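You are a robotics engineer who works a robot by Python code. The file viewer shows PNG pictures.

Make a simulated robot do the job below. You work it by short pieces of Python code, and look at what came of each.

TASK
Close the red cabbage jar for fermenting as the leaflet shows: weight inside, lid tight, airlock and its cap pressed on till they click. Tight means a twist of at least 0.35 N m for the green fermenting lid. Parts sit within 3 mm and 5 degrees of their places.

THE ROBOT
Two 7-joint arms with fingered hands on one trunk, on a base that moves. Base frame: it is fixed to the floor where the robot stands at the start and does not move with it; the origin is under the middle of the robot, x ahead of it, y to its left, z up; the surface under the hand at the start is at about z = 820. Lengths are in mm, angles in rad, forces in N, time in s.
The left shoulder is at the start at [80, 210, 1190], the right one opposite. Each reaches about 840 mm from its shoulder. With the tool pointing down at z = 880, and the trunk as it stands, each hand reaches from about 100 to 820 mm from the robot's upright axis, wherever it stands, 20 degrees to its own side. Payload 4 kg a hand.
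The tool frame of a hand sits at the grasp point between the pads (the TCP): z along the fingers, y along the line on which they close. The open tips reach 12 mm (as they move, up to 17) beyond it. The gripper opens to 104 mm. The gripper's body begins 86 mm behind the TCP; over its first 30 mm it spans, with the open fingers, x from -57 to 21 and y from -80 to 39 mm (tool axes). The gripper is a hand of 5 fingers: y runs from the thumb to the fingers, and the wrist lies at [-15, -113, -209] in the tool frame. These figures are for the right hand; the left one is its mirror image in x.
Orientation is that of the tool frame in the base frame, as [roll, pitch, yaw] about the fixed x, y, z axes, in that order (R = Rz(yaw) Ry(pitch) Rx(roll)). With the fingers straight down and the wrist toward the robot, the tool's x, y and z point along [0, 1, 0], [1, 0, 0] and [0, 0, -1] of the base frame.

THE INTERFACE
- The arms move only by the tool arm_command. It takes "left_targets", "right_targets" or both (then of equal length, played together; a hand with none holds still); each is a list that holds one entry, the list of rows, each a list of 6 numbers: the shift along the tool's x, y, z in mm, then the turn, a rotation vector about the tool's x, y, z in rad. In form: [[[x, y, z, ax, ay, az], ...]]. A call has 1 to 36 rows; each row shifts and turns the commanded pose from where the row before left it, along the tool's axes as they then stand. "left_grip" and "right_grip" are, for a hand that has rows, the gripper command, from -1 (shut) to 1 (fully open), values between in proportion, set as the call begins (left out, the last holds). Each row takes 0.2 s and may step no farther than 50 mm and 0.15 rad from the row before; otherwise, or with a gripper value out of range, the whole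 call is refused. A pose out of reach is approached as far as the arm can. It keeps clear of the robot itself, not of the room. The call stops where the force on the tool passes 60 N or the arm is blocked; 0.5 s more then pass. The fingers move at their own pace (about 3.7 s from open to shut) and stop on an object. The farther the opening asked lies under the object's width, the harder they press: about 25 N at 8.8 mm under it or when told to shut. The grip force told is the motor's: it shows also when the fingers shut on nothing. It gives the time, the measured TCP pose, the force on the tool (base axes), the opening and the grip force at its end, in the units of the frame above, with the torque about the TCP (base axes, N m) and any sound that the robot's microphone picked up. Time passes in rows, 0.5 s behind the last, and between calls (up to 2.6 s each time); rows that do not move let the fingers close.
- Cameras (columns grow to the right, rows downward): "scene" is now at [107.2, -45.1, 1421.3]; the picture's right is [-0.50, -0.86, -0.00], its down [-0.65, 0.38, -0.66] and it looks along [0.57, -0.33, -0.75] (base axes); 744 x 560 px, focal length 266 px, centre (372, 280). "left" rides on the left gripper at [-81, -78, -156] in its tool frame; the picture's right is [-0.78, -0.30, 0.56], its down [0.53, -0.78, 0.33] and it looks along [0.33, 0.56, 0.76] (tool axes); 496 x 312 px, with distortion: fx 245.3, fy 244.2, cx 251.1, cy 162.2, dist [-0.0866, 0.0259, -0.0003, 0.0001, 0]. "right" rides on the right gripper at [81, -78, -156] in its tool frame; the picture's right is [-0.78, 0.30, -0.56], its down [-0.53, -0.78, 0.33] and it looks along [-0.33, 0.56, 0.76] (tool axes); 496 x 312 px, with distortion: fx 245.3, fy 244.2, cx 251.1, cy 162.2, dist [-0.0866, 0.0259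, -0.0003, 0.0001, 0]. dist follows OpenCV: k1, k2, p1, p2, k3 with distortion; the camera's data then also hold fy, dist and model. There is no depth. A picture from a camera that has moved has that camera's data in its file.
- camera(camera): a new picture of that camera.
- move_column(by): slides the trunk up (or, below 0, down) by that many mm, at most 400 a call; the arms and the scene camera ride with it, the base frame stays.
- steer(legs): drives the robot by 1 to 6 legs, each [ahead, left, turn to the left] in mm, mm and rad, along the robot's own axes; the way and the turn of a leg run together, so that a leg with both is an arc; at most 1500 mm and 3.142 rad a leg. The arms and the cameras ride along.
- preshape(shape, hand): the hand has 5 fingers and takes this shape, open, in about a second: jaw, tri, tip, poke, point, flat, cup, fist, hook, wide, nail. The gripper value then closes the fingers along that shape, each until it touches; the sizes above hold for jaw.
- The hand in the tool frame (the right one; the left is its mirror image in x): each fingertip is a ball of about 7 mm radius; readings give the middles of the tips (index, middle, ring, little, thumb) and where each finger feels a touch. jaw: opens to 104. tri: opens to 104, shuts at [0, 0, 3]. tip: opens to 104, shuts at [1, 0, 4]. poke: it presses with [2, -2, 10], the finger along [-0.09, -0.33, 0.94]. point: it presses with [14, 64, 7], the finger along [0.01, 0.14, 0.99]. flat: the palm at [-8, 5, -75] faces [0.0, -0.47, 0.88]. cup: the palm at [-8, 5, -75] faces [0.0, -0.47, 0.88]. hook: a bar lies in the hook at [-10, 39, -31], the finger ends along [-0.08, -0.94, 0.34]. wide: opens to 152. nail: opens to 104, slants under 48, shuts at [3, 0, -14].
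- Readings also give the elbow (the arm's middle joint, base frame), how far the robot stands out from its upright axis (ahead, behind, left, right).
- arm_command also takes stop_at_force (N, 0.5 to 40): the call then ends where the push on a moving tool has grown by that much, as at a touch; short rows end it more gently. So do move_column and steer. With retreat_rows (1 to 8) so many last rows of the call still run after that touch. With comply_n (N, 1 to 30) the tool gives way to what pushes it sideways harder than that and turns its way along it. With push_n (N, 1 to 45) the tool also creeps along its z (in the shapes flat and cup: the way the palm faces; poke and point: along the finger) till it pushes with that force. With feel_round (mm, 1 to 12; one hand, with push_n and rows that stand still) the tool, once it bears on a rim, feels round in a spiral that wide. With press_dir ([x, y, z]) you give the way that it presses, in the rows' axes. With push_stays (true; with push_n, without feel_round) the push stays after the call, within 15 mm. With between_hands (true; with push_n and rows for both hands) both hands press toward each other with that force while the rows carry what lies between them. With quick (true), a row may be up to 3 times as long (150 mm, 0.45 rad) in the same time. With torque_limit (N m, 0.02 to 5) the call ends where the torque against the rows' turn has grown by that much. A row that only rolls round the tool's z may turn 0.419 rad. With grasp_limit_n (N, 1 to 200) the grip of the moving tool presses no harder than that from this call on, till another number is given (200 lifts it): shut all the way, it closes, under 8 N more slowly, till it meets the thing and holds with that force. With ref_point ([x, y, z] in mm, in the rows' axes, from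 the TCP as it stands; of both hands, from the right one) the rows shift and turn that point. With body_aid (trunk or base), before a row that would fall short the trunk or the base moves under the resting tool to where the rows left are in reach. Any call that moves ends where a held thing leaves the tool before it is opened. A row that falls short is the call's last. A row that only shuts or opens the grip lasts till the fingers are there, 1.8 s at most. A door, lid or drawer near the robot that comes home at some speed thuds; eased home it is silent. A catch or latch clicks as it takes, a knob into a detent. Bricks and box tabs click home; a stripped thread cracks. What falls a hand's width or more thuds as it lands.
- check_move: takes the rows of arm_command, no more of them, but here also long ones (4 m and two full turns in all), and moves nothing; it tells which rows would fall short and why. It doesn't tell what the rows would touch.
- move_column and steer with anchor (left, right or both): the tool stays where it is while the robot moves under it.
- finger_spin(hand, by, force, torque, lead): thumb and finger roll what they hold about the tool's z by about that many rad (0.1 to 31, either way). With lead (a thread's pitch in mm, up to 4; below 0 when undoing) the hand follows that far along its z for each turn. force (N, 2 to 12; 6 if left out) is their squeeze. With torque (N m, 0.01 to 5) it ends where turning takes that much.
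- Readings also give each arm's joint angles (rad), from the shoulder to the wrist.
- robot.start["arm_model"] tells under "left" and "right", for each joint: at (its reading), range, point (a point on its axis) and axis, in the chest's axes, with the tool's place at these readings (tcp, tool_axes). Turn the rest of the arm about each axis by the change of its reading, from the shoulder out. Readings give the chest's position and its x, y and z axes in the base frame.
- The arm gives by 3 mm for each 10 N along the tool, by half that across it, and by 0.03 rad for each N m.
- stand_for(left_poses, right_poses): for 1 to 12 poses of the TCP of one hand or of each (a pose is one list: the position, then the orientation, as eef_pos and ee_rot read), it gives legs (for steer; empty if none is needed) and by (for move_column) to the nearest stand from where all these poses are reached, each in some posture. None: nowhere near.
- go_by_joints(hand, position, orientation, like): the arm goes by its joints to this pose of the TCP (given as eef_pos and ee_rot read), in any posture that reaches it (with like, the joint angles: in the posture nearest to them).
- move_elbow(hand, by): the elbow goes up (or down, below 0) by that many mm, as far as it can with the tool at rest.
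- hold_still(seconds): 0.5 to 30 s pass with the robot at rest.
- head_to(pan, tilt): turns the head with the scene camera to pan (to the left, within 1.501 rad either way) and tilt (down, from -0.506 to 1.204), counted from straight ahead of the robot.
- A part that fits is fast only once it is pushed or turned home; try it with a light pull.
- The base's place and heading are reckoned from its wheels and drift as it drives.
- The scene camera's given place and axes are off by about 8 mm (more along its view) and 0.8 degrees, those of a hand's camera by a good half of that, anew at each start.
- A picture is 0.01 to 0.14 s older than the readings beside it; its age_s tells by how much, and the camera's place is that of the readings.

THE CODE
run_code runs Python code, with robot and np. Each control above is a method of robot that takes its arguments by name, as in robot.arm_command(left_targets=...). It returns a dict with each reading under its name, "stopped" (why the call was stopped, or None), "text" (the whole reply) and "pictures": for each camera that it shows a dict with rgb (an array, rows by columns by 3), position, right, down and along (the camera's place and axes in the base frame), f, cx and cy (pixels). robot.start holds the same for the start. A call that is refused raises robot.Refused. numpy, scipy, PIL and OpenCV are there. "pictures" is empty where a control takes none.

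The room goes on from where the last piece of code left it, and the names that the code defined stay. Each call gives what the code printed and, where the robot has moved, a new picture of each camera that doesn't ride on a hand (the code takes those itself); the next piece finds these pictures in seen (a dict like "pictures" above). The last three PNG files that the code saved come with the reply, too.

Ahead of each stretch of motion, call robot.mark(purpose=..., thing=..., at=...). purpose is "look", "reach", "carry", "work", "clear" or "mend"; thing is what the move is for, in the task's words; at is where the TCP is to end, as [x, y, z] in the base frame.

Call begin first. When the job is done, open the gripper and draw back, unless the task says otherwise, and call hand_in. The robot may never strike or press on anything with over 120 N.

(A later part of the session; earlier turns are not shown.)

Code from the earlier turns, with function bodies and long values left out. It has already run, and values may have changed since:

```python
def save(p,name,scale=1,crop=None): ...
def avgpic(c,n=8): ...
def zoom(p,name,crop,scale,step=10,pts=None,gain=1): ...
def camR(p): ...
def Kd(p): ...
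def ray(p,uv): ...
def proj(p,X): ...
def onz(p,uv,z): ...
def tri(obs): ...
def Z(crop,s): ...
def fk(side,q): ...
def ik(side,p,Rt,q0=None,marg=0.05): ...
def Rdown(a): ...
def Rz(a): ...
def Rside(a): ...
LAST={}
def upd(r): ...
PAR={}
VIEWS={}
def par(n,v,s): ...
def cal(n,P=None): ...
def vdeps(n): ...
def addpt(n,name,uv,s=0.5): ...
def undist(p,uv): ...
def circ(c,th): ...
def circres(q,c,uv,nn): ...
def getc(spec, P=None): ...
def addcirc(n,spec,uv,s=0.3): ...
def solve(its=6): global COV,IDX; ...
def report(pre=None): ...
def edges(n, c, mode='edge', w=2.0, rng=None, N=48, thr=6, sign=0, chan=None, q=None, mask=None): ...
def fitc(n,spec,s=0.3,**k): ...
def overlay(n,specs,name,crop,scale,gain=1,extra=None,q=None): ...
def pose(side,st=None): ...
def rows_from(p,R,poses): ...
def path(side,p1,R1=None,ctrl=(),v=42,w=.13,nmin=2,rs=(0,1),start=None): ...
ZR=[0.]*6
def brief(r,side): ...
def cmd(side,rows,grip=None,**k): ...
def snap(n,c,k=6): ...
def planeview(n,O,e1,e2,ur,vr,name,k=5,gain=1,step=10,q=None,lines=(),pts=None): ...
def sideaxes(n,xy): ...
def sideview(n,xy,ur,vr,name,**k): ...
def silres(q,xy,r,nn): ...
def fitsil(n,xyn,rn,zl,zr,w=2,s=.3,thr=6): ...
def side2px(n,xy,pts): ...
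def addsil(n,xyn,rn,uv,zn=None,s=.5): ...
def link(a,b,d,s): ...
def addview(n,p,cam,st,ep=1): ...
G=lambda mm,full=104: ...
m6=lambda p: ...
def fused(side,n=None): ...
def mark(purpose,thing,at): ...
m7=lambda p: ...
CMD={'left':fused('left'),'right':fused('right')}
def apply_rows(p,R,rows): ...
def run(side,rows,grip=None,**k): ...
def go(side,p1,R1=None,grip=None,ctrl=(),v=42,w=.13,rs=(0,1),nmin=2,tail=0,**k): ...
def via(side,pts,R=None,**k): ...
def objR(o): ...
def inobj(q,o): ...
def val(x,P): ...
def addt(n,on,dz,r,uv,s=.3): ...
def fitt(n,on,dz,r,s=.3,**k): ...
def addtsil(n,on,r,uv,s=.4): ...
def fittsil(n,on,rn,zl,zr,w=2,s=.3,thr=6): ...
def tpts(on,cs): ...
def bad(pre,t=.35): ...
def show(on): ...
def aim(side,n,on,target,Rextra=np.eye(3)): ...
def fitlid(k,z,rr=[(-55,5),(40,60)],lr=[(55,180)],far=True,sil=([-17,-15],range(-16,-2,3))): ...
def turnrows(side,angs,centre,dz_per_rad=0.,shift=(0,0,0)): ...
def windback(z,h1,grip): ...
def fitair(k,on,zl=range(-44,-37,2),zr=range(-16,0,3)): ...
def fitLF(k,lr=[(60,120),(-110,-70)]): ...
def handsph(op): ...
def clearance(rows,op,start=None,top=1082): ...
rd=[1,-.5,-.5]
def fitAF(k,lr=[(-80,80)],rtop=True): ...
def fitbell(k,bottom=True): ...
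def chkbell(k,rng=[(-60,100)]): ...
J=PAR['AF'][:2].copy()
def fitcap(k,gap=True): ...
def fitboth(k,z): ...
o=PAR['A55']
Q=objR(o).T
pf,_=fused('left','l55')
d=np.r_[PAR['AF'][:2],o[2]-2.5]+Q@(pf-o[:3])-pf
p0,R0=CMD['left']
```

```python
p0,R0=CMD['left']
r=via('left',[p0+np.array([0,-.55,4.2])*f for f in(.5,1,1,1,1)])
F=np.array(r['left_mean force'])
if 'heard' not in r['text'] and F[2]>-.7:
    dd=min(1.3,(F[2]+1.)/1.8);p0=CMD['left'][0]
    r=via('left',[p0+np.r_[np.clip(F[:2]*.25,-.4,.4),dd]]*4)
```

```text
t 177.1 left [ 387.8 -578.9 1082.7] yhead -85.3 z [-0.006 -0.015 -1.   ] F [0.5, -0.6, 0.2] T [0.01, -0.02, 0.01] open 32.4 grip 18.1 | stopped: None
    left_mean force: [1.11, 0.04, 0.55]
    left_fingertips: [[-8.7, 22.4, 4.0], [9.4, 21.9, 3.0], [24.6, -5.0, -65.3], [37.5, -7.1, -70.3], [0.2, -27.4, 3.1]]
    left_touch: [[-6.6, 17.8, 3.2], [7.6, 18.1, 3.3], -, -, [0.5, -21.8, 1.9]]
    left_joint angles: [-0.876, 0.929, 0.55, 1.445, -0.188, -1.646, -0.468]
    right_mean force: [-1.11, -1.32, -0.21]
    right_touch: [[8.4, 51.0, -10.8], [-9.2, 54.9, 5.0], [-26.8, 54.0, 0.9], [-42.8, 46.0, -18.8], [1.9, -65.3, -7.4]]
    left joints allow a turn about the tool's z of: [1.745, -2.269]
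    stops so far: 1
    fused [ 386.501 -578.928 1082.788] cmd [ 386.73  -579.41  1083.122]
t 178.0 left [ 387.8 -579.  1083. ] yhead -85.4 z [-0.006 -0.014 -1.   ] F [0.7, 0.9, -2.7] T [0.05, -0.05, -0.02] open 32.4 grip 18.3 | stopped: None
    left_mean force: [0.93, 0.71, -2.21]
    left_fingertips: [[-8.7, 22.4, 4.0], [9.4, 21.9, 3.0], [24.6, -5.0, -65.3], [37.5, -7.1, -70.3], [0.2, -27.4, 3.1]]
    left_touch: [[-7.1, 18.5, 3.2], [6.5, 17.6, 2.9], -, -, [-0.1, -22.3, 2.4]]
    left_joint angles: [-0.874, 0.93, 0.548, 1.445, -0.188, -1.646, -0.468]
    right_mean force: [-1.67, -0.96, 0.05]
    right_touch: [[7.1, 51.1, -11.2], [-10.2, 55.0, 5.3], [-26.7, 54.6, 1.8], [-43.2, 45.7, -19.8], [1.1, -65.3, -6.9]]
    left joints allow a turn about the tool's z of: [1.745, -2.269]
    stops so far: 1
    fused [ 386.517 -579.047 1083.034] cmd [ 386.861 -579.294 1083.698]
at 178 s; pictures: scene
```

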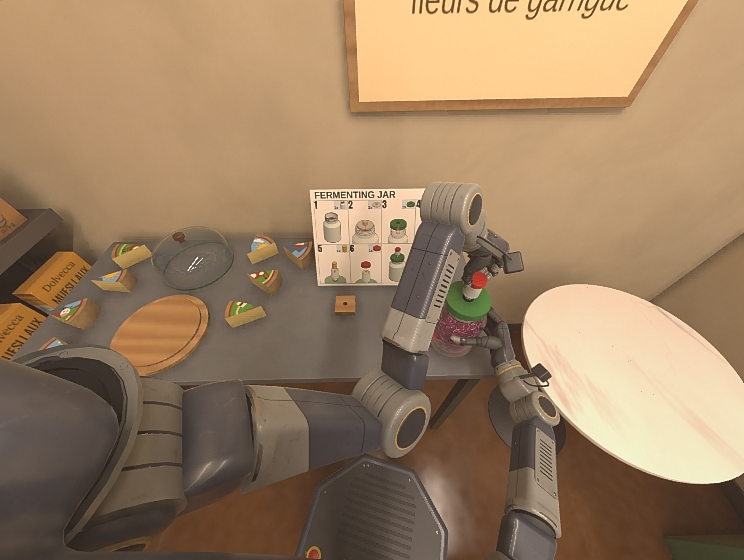

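```python
end=np.array([400,-330,1180.]);mark('clear','red cap of the airlock',end)
r1=run('left',[[0,0,1.4,0,0,0]])
if 'heard' not in r1['text']:
    r=run('left',[ZR],grip=G(64))
    if r['left_opening']>54 and 'heard' not in r['text']:
        fitboth('58',1078.9)
        p0=CMD['left'][0]
        r=go('left',end,Rdown(np.radians(-60)),ctrl=[p0+[0,0,60],p0+[0,0,110]],v=36,rs=(.2,1),grip=1)
        snap('r59','right',10);sideview('r59',J,(-75,75),(930,1110),'b.png',k=6)
```

```text
t 178.5 left [ 387.9 -578.9 1082.9] yhead -85.2 z [-0.006 -0.015 -1.   ] F [0.5, -0.6, -1.4] T [-0.01, 0.02, 0.02] open 32.5 grip 18.0 | stopped: None
    left_fingertips: [[-8.7, 22.4, 4.0], [9.4, 21.9, 3.0], [24.6, -5.0, -65.3], [37.5, -7.1, -70.3], [0.2, -27.4, 3.1]]
    left_touch: [[-6.5, 18.0, 3.0], [6.6, 17.8, 3.2], -, -, [0.6, -21.4, 2.3]]
    left_joint angles: [-0.874, 0.929, 0.548, 1.447, -0.187, -1.646, -0.468]
    right_touch: [[7.1, 50.9, -10.4], [-9.7, 54.4, 5.1], [-27.5, 53.6, 2.2], [-42.8, 45.2, -19.1], [0.6, -64.6, -7.3]]
    left joints allow a turn about the tool's z of: [1.745, -2.269]
    stops so far: 1
    fused [ 386.593 -578.861 1082.948] cmd [ 386.774 -579.179 1082.494]
t 180.1 left [ 388.  -578.6 1083.1] yhead -85.2 z [-0.006 -0.015 -1.   ] F [0.5, -0.2, 0.5] T [-0.01, 0.02, -0.03] open 63.6 grip 0.0 | stopped: None
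    left_mean force: [-0.01, -0.29, -0.24]
    left_fingertips: [[-8.7, 39.6, 4.3], [7.6, 38.9, 3.8], [24.7, -6.6, -56.6], [35.9, -8.0, -62.0], [0.1, -40.4, 3.4]]
    left_joint angles: [-0.874, 0.929, 0.55, 1.447, -0.187, -1.646, -0.469]
    right_mean force: [-0.94, -0.8, -0.36]
    right_touch: [[6.9, 50.5, -11.9], [-9.4, 53.4, 4.8], [-27.1, 54.1, 2.7], [-42.3, 45.9, -19.0], [0.4, -65.3, -7.1]]
    left joints allow a turn about the tool's z of: [1.745, -2.269]
    stops so far: 1
    fused [ 386.695 -578.548 1083.142] cmd [ 386.75  -578.989 1082.688]
A58 [ 386.3 -577.9 1079.1] tilt deg [0.19 0.16] +- [0.248 0.222 0.337 0.002 0.004]
[(('r58', 'A58', 'sil', 'A_ro'), 0.48), (('r58', 'A58', 'A_h', 'A_ro'), 0.46)]
tip rel grommet top [ -0.225   0.013 -10.6  ]
AF [ 386.3 -577.8 1078.9] tilt deg [ 0.08 -0.23] +- [0.197 0.194 0.325 0.001 0.002]
r58 right [ 0.039 -0.999  0.   ] fwd [0.999 0.039 0.   ] D 188.4 cam [ 198.149 -585.217 1008.71 ]
t 182.7 left [ 401.3 -332.2 1178. ] yhead -60.0 z [ 0.003 -0.006 -1.   ] F [0.5, 0.2, 0.7] T [0.04, 0.0, 0.01] open 97.3 grip 0.0 | stopped: None
    left_fingertips: [[-9.4, 59.3, 2.9], [7.6, 59.3, 4.6], [25.9, -6.8, -56.4], [35.9, -8.0, -62.0], [0.5, -59.2, 2.3]]
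    left_joint angles: [-1.204, 1.312, 0.887, 2.274, -1.107, -2.009, -1.002]
    right_touch: [[8.0, 51.4, -10.9], [-9.6, 54.2, 4.6], [-27.5, 53.4, 2.8], [-43.1, 46.0, -19.7], [1.1, -64.7, -6.9]]
    left joints allow a turn about the tool's z of: [0.524, -2.443]
    stops so far: 1
    fused [ 400.651 -332.381 1177.701] cmd [ 400.195 -330.714 1179.31 ]
r59 right [ 0.043 -0.999  0.   ] fwd [0.999 0.043 0.   ] D 188.9 cam [ 197.668 -585.939 1009.331]
at 184 s; pictures: scene, a.png, b.png
```

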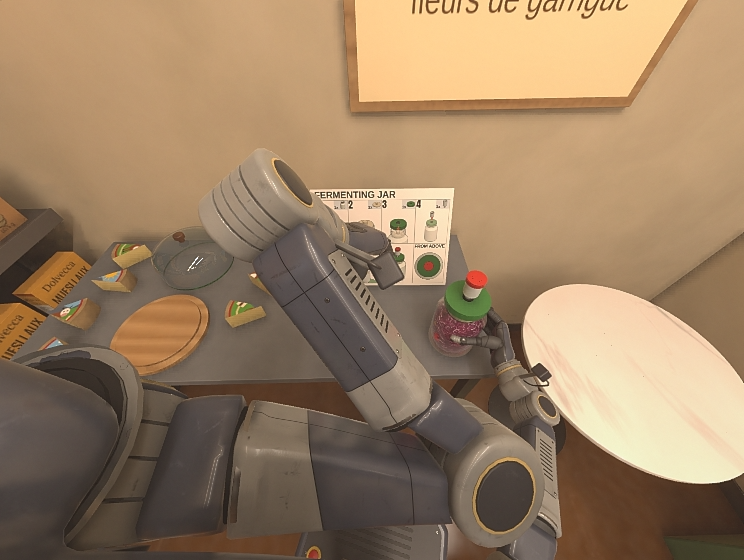

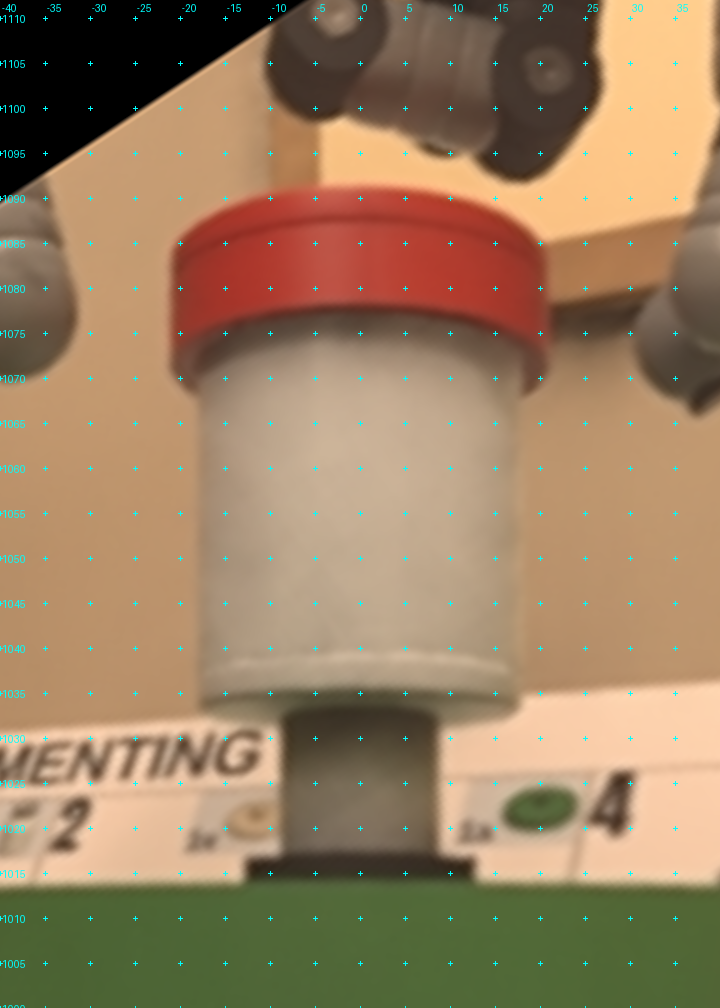

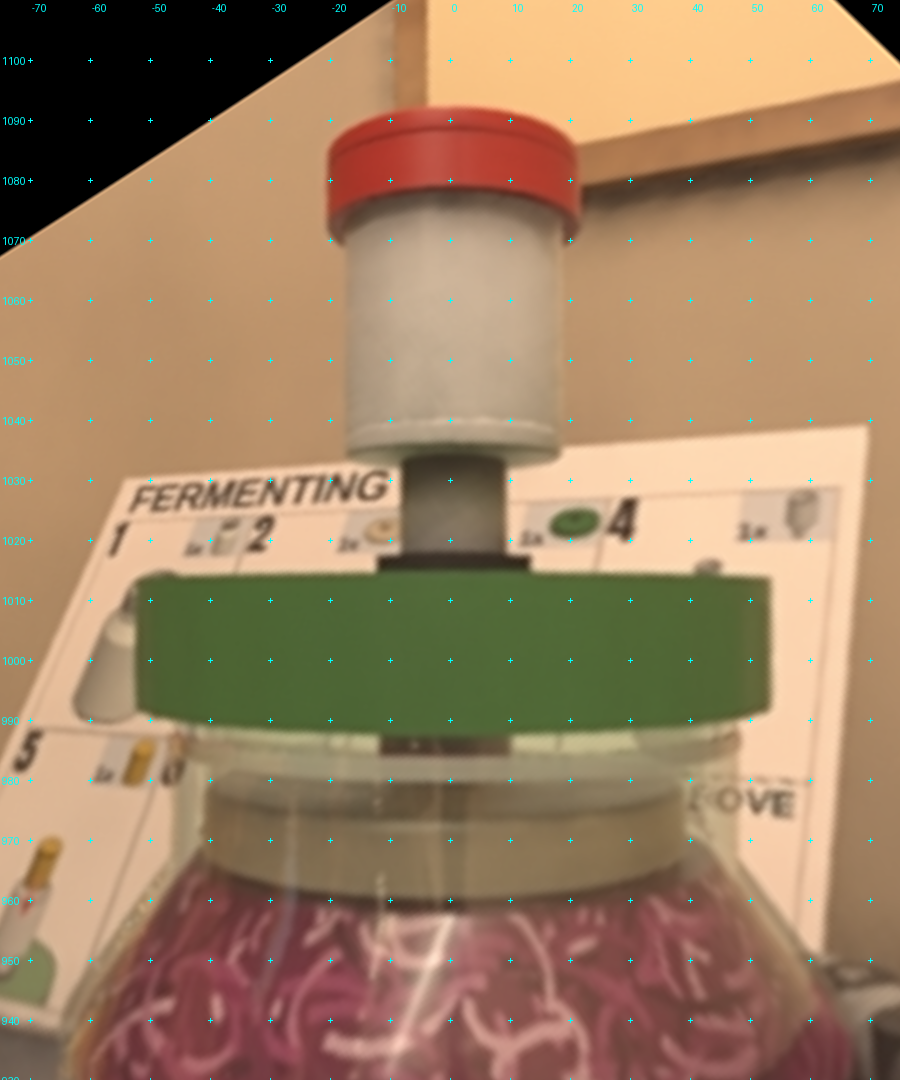

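```python
CMD['right']=fused('right');p0,R0=CMD['right']
rows=[ZR]*3+[[0,0,-d,0,0,0] for d in(1.5,4,9,18,25,25,20,10)]
c=robot.check_move(right_targets=[rows])['text'];print(c,LAST['left_elbow'])
if c.startswith('every'):
    mark('clear','red cabbage jar',p0-112.5*R0[:,2])
    r=run('right',rows,grip=1)
snap('r60','right',10);snap('l60','left',10);snap('s60','scene',10)
sideview('r60',J,(-90,90),(860,1110),'a.png',k=4.5)
save(VIEWS['l60']['p'],'b.png',2.4)
overlay('s60',[np.r_[J,1013,51],np.r_[J,1082,21],np.r_[J,819.3,61.3]],'c.png',(400,250,540,380),7)
```

```text
every row is in reach
right fingertips at the last pose, as now bent (base frame): [[308.0, -690.0, 940.0], [310.0, -689.0, 922.0], [307.0, -690.0, 906.0], [288.0, -694.0, 890.0], [244.0, -576.0, 932.0]] [143.5, -321.0, 1200.8]
t 190.5 right [ 279.2 -638.1  930.5] yhead -63.5 z [0.895 0.446 0.003] F [0.1, 0.5, 0.5] T [0.0, -0.01, -0.01] open 152.1 grip 0.0 | stopped: None
    right_fingertips: [[6.6, 82.4, -13.7], [-11.4, 83.6, -13.2], [-27.1, 83.2, -16.7], [-45.8, 78.3, -39.0], [-0.1, -83.5, -16.5]]
    right_joint angles: [1.386, -0.051, -0.721, 1.29, 1.67, -1.21, -0.354]
    right joints allow a turn about the tool's z of: [2.967, -1.222]
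    stops so far: 1
    fused [ 278.965 -638.157  930.82 ] cmd [ 278.943 -639.     932.249]
r60 right [ 0.194 -0.981  0.   ] fwd [0.981 0.194 0.   ] D 294.7 cam [  97.262 -634.852 1007.334]
at 194 s; pictures: scene, a.png, b.png, c.png
```

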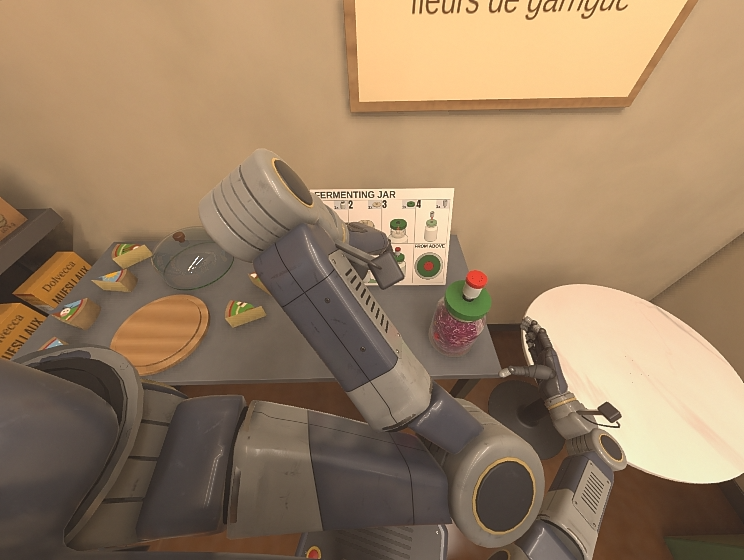

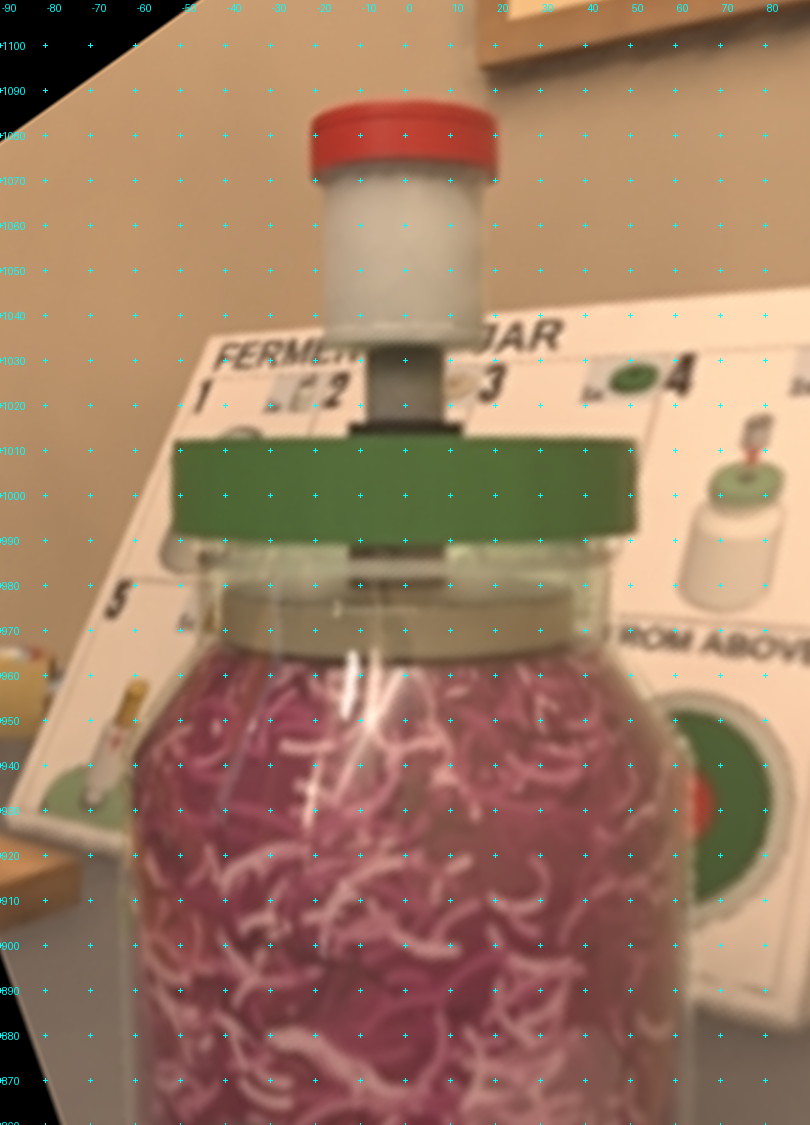

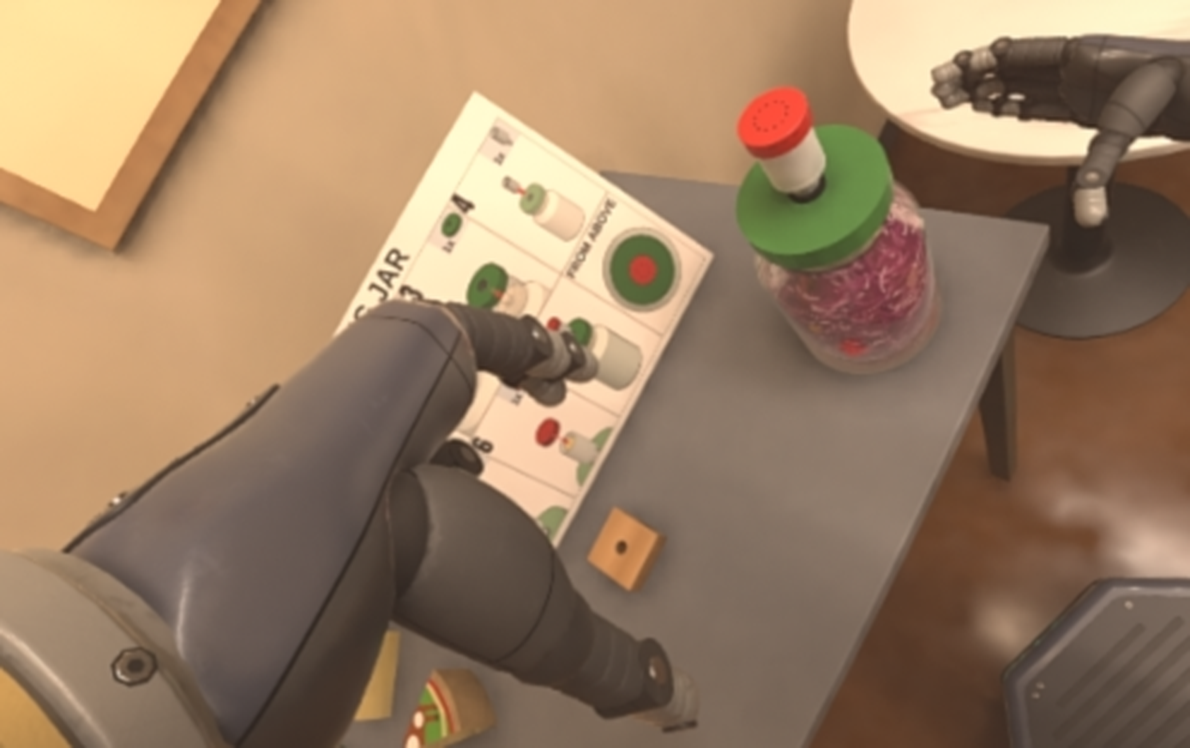

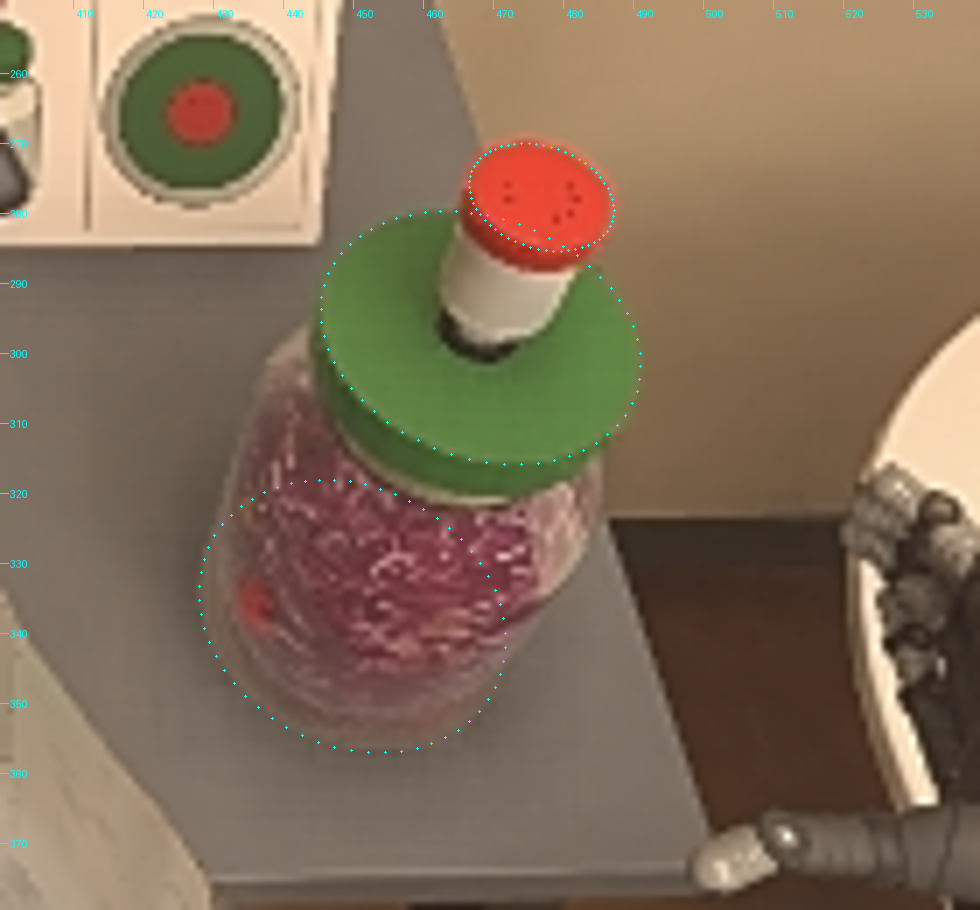

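Request:
hand_in()

```text
Handed in.
```

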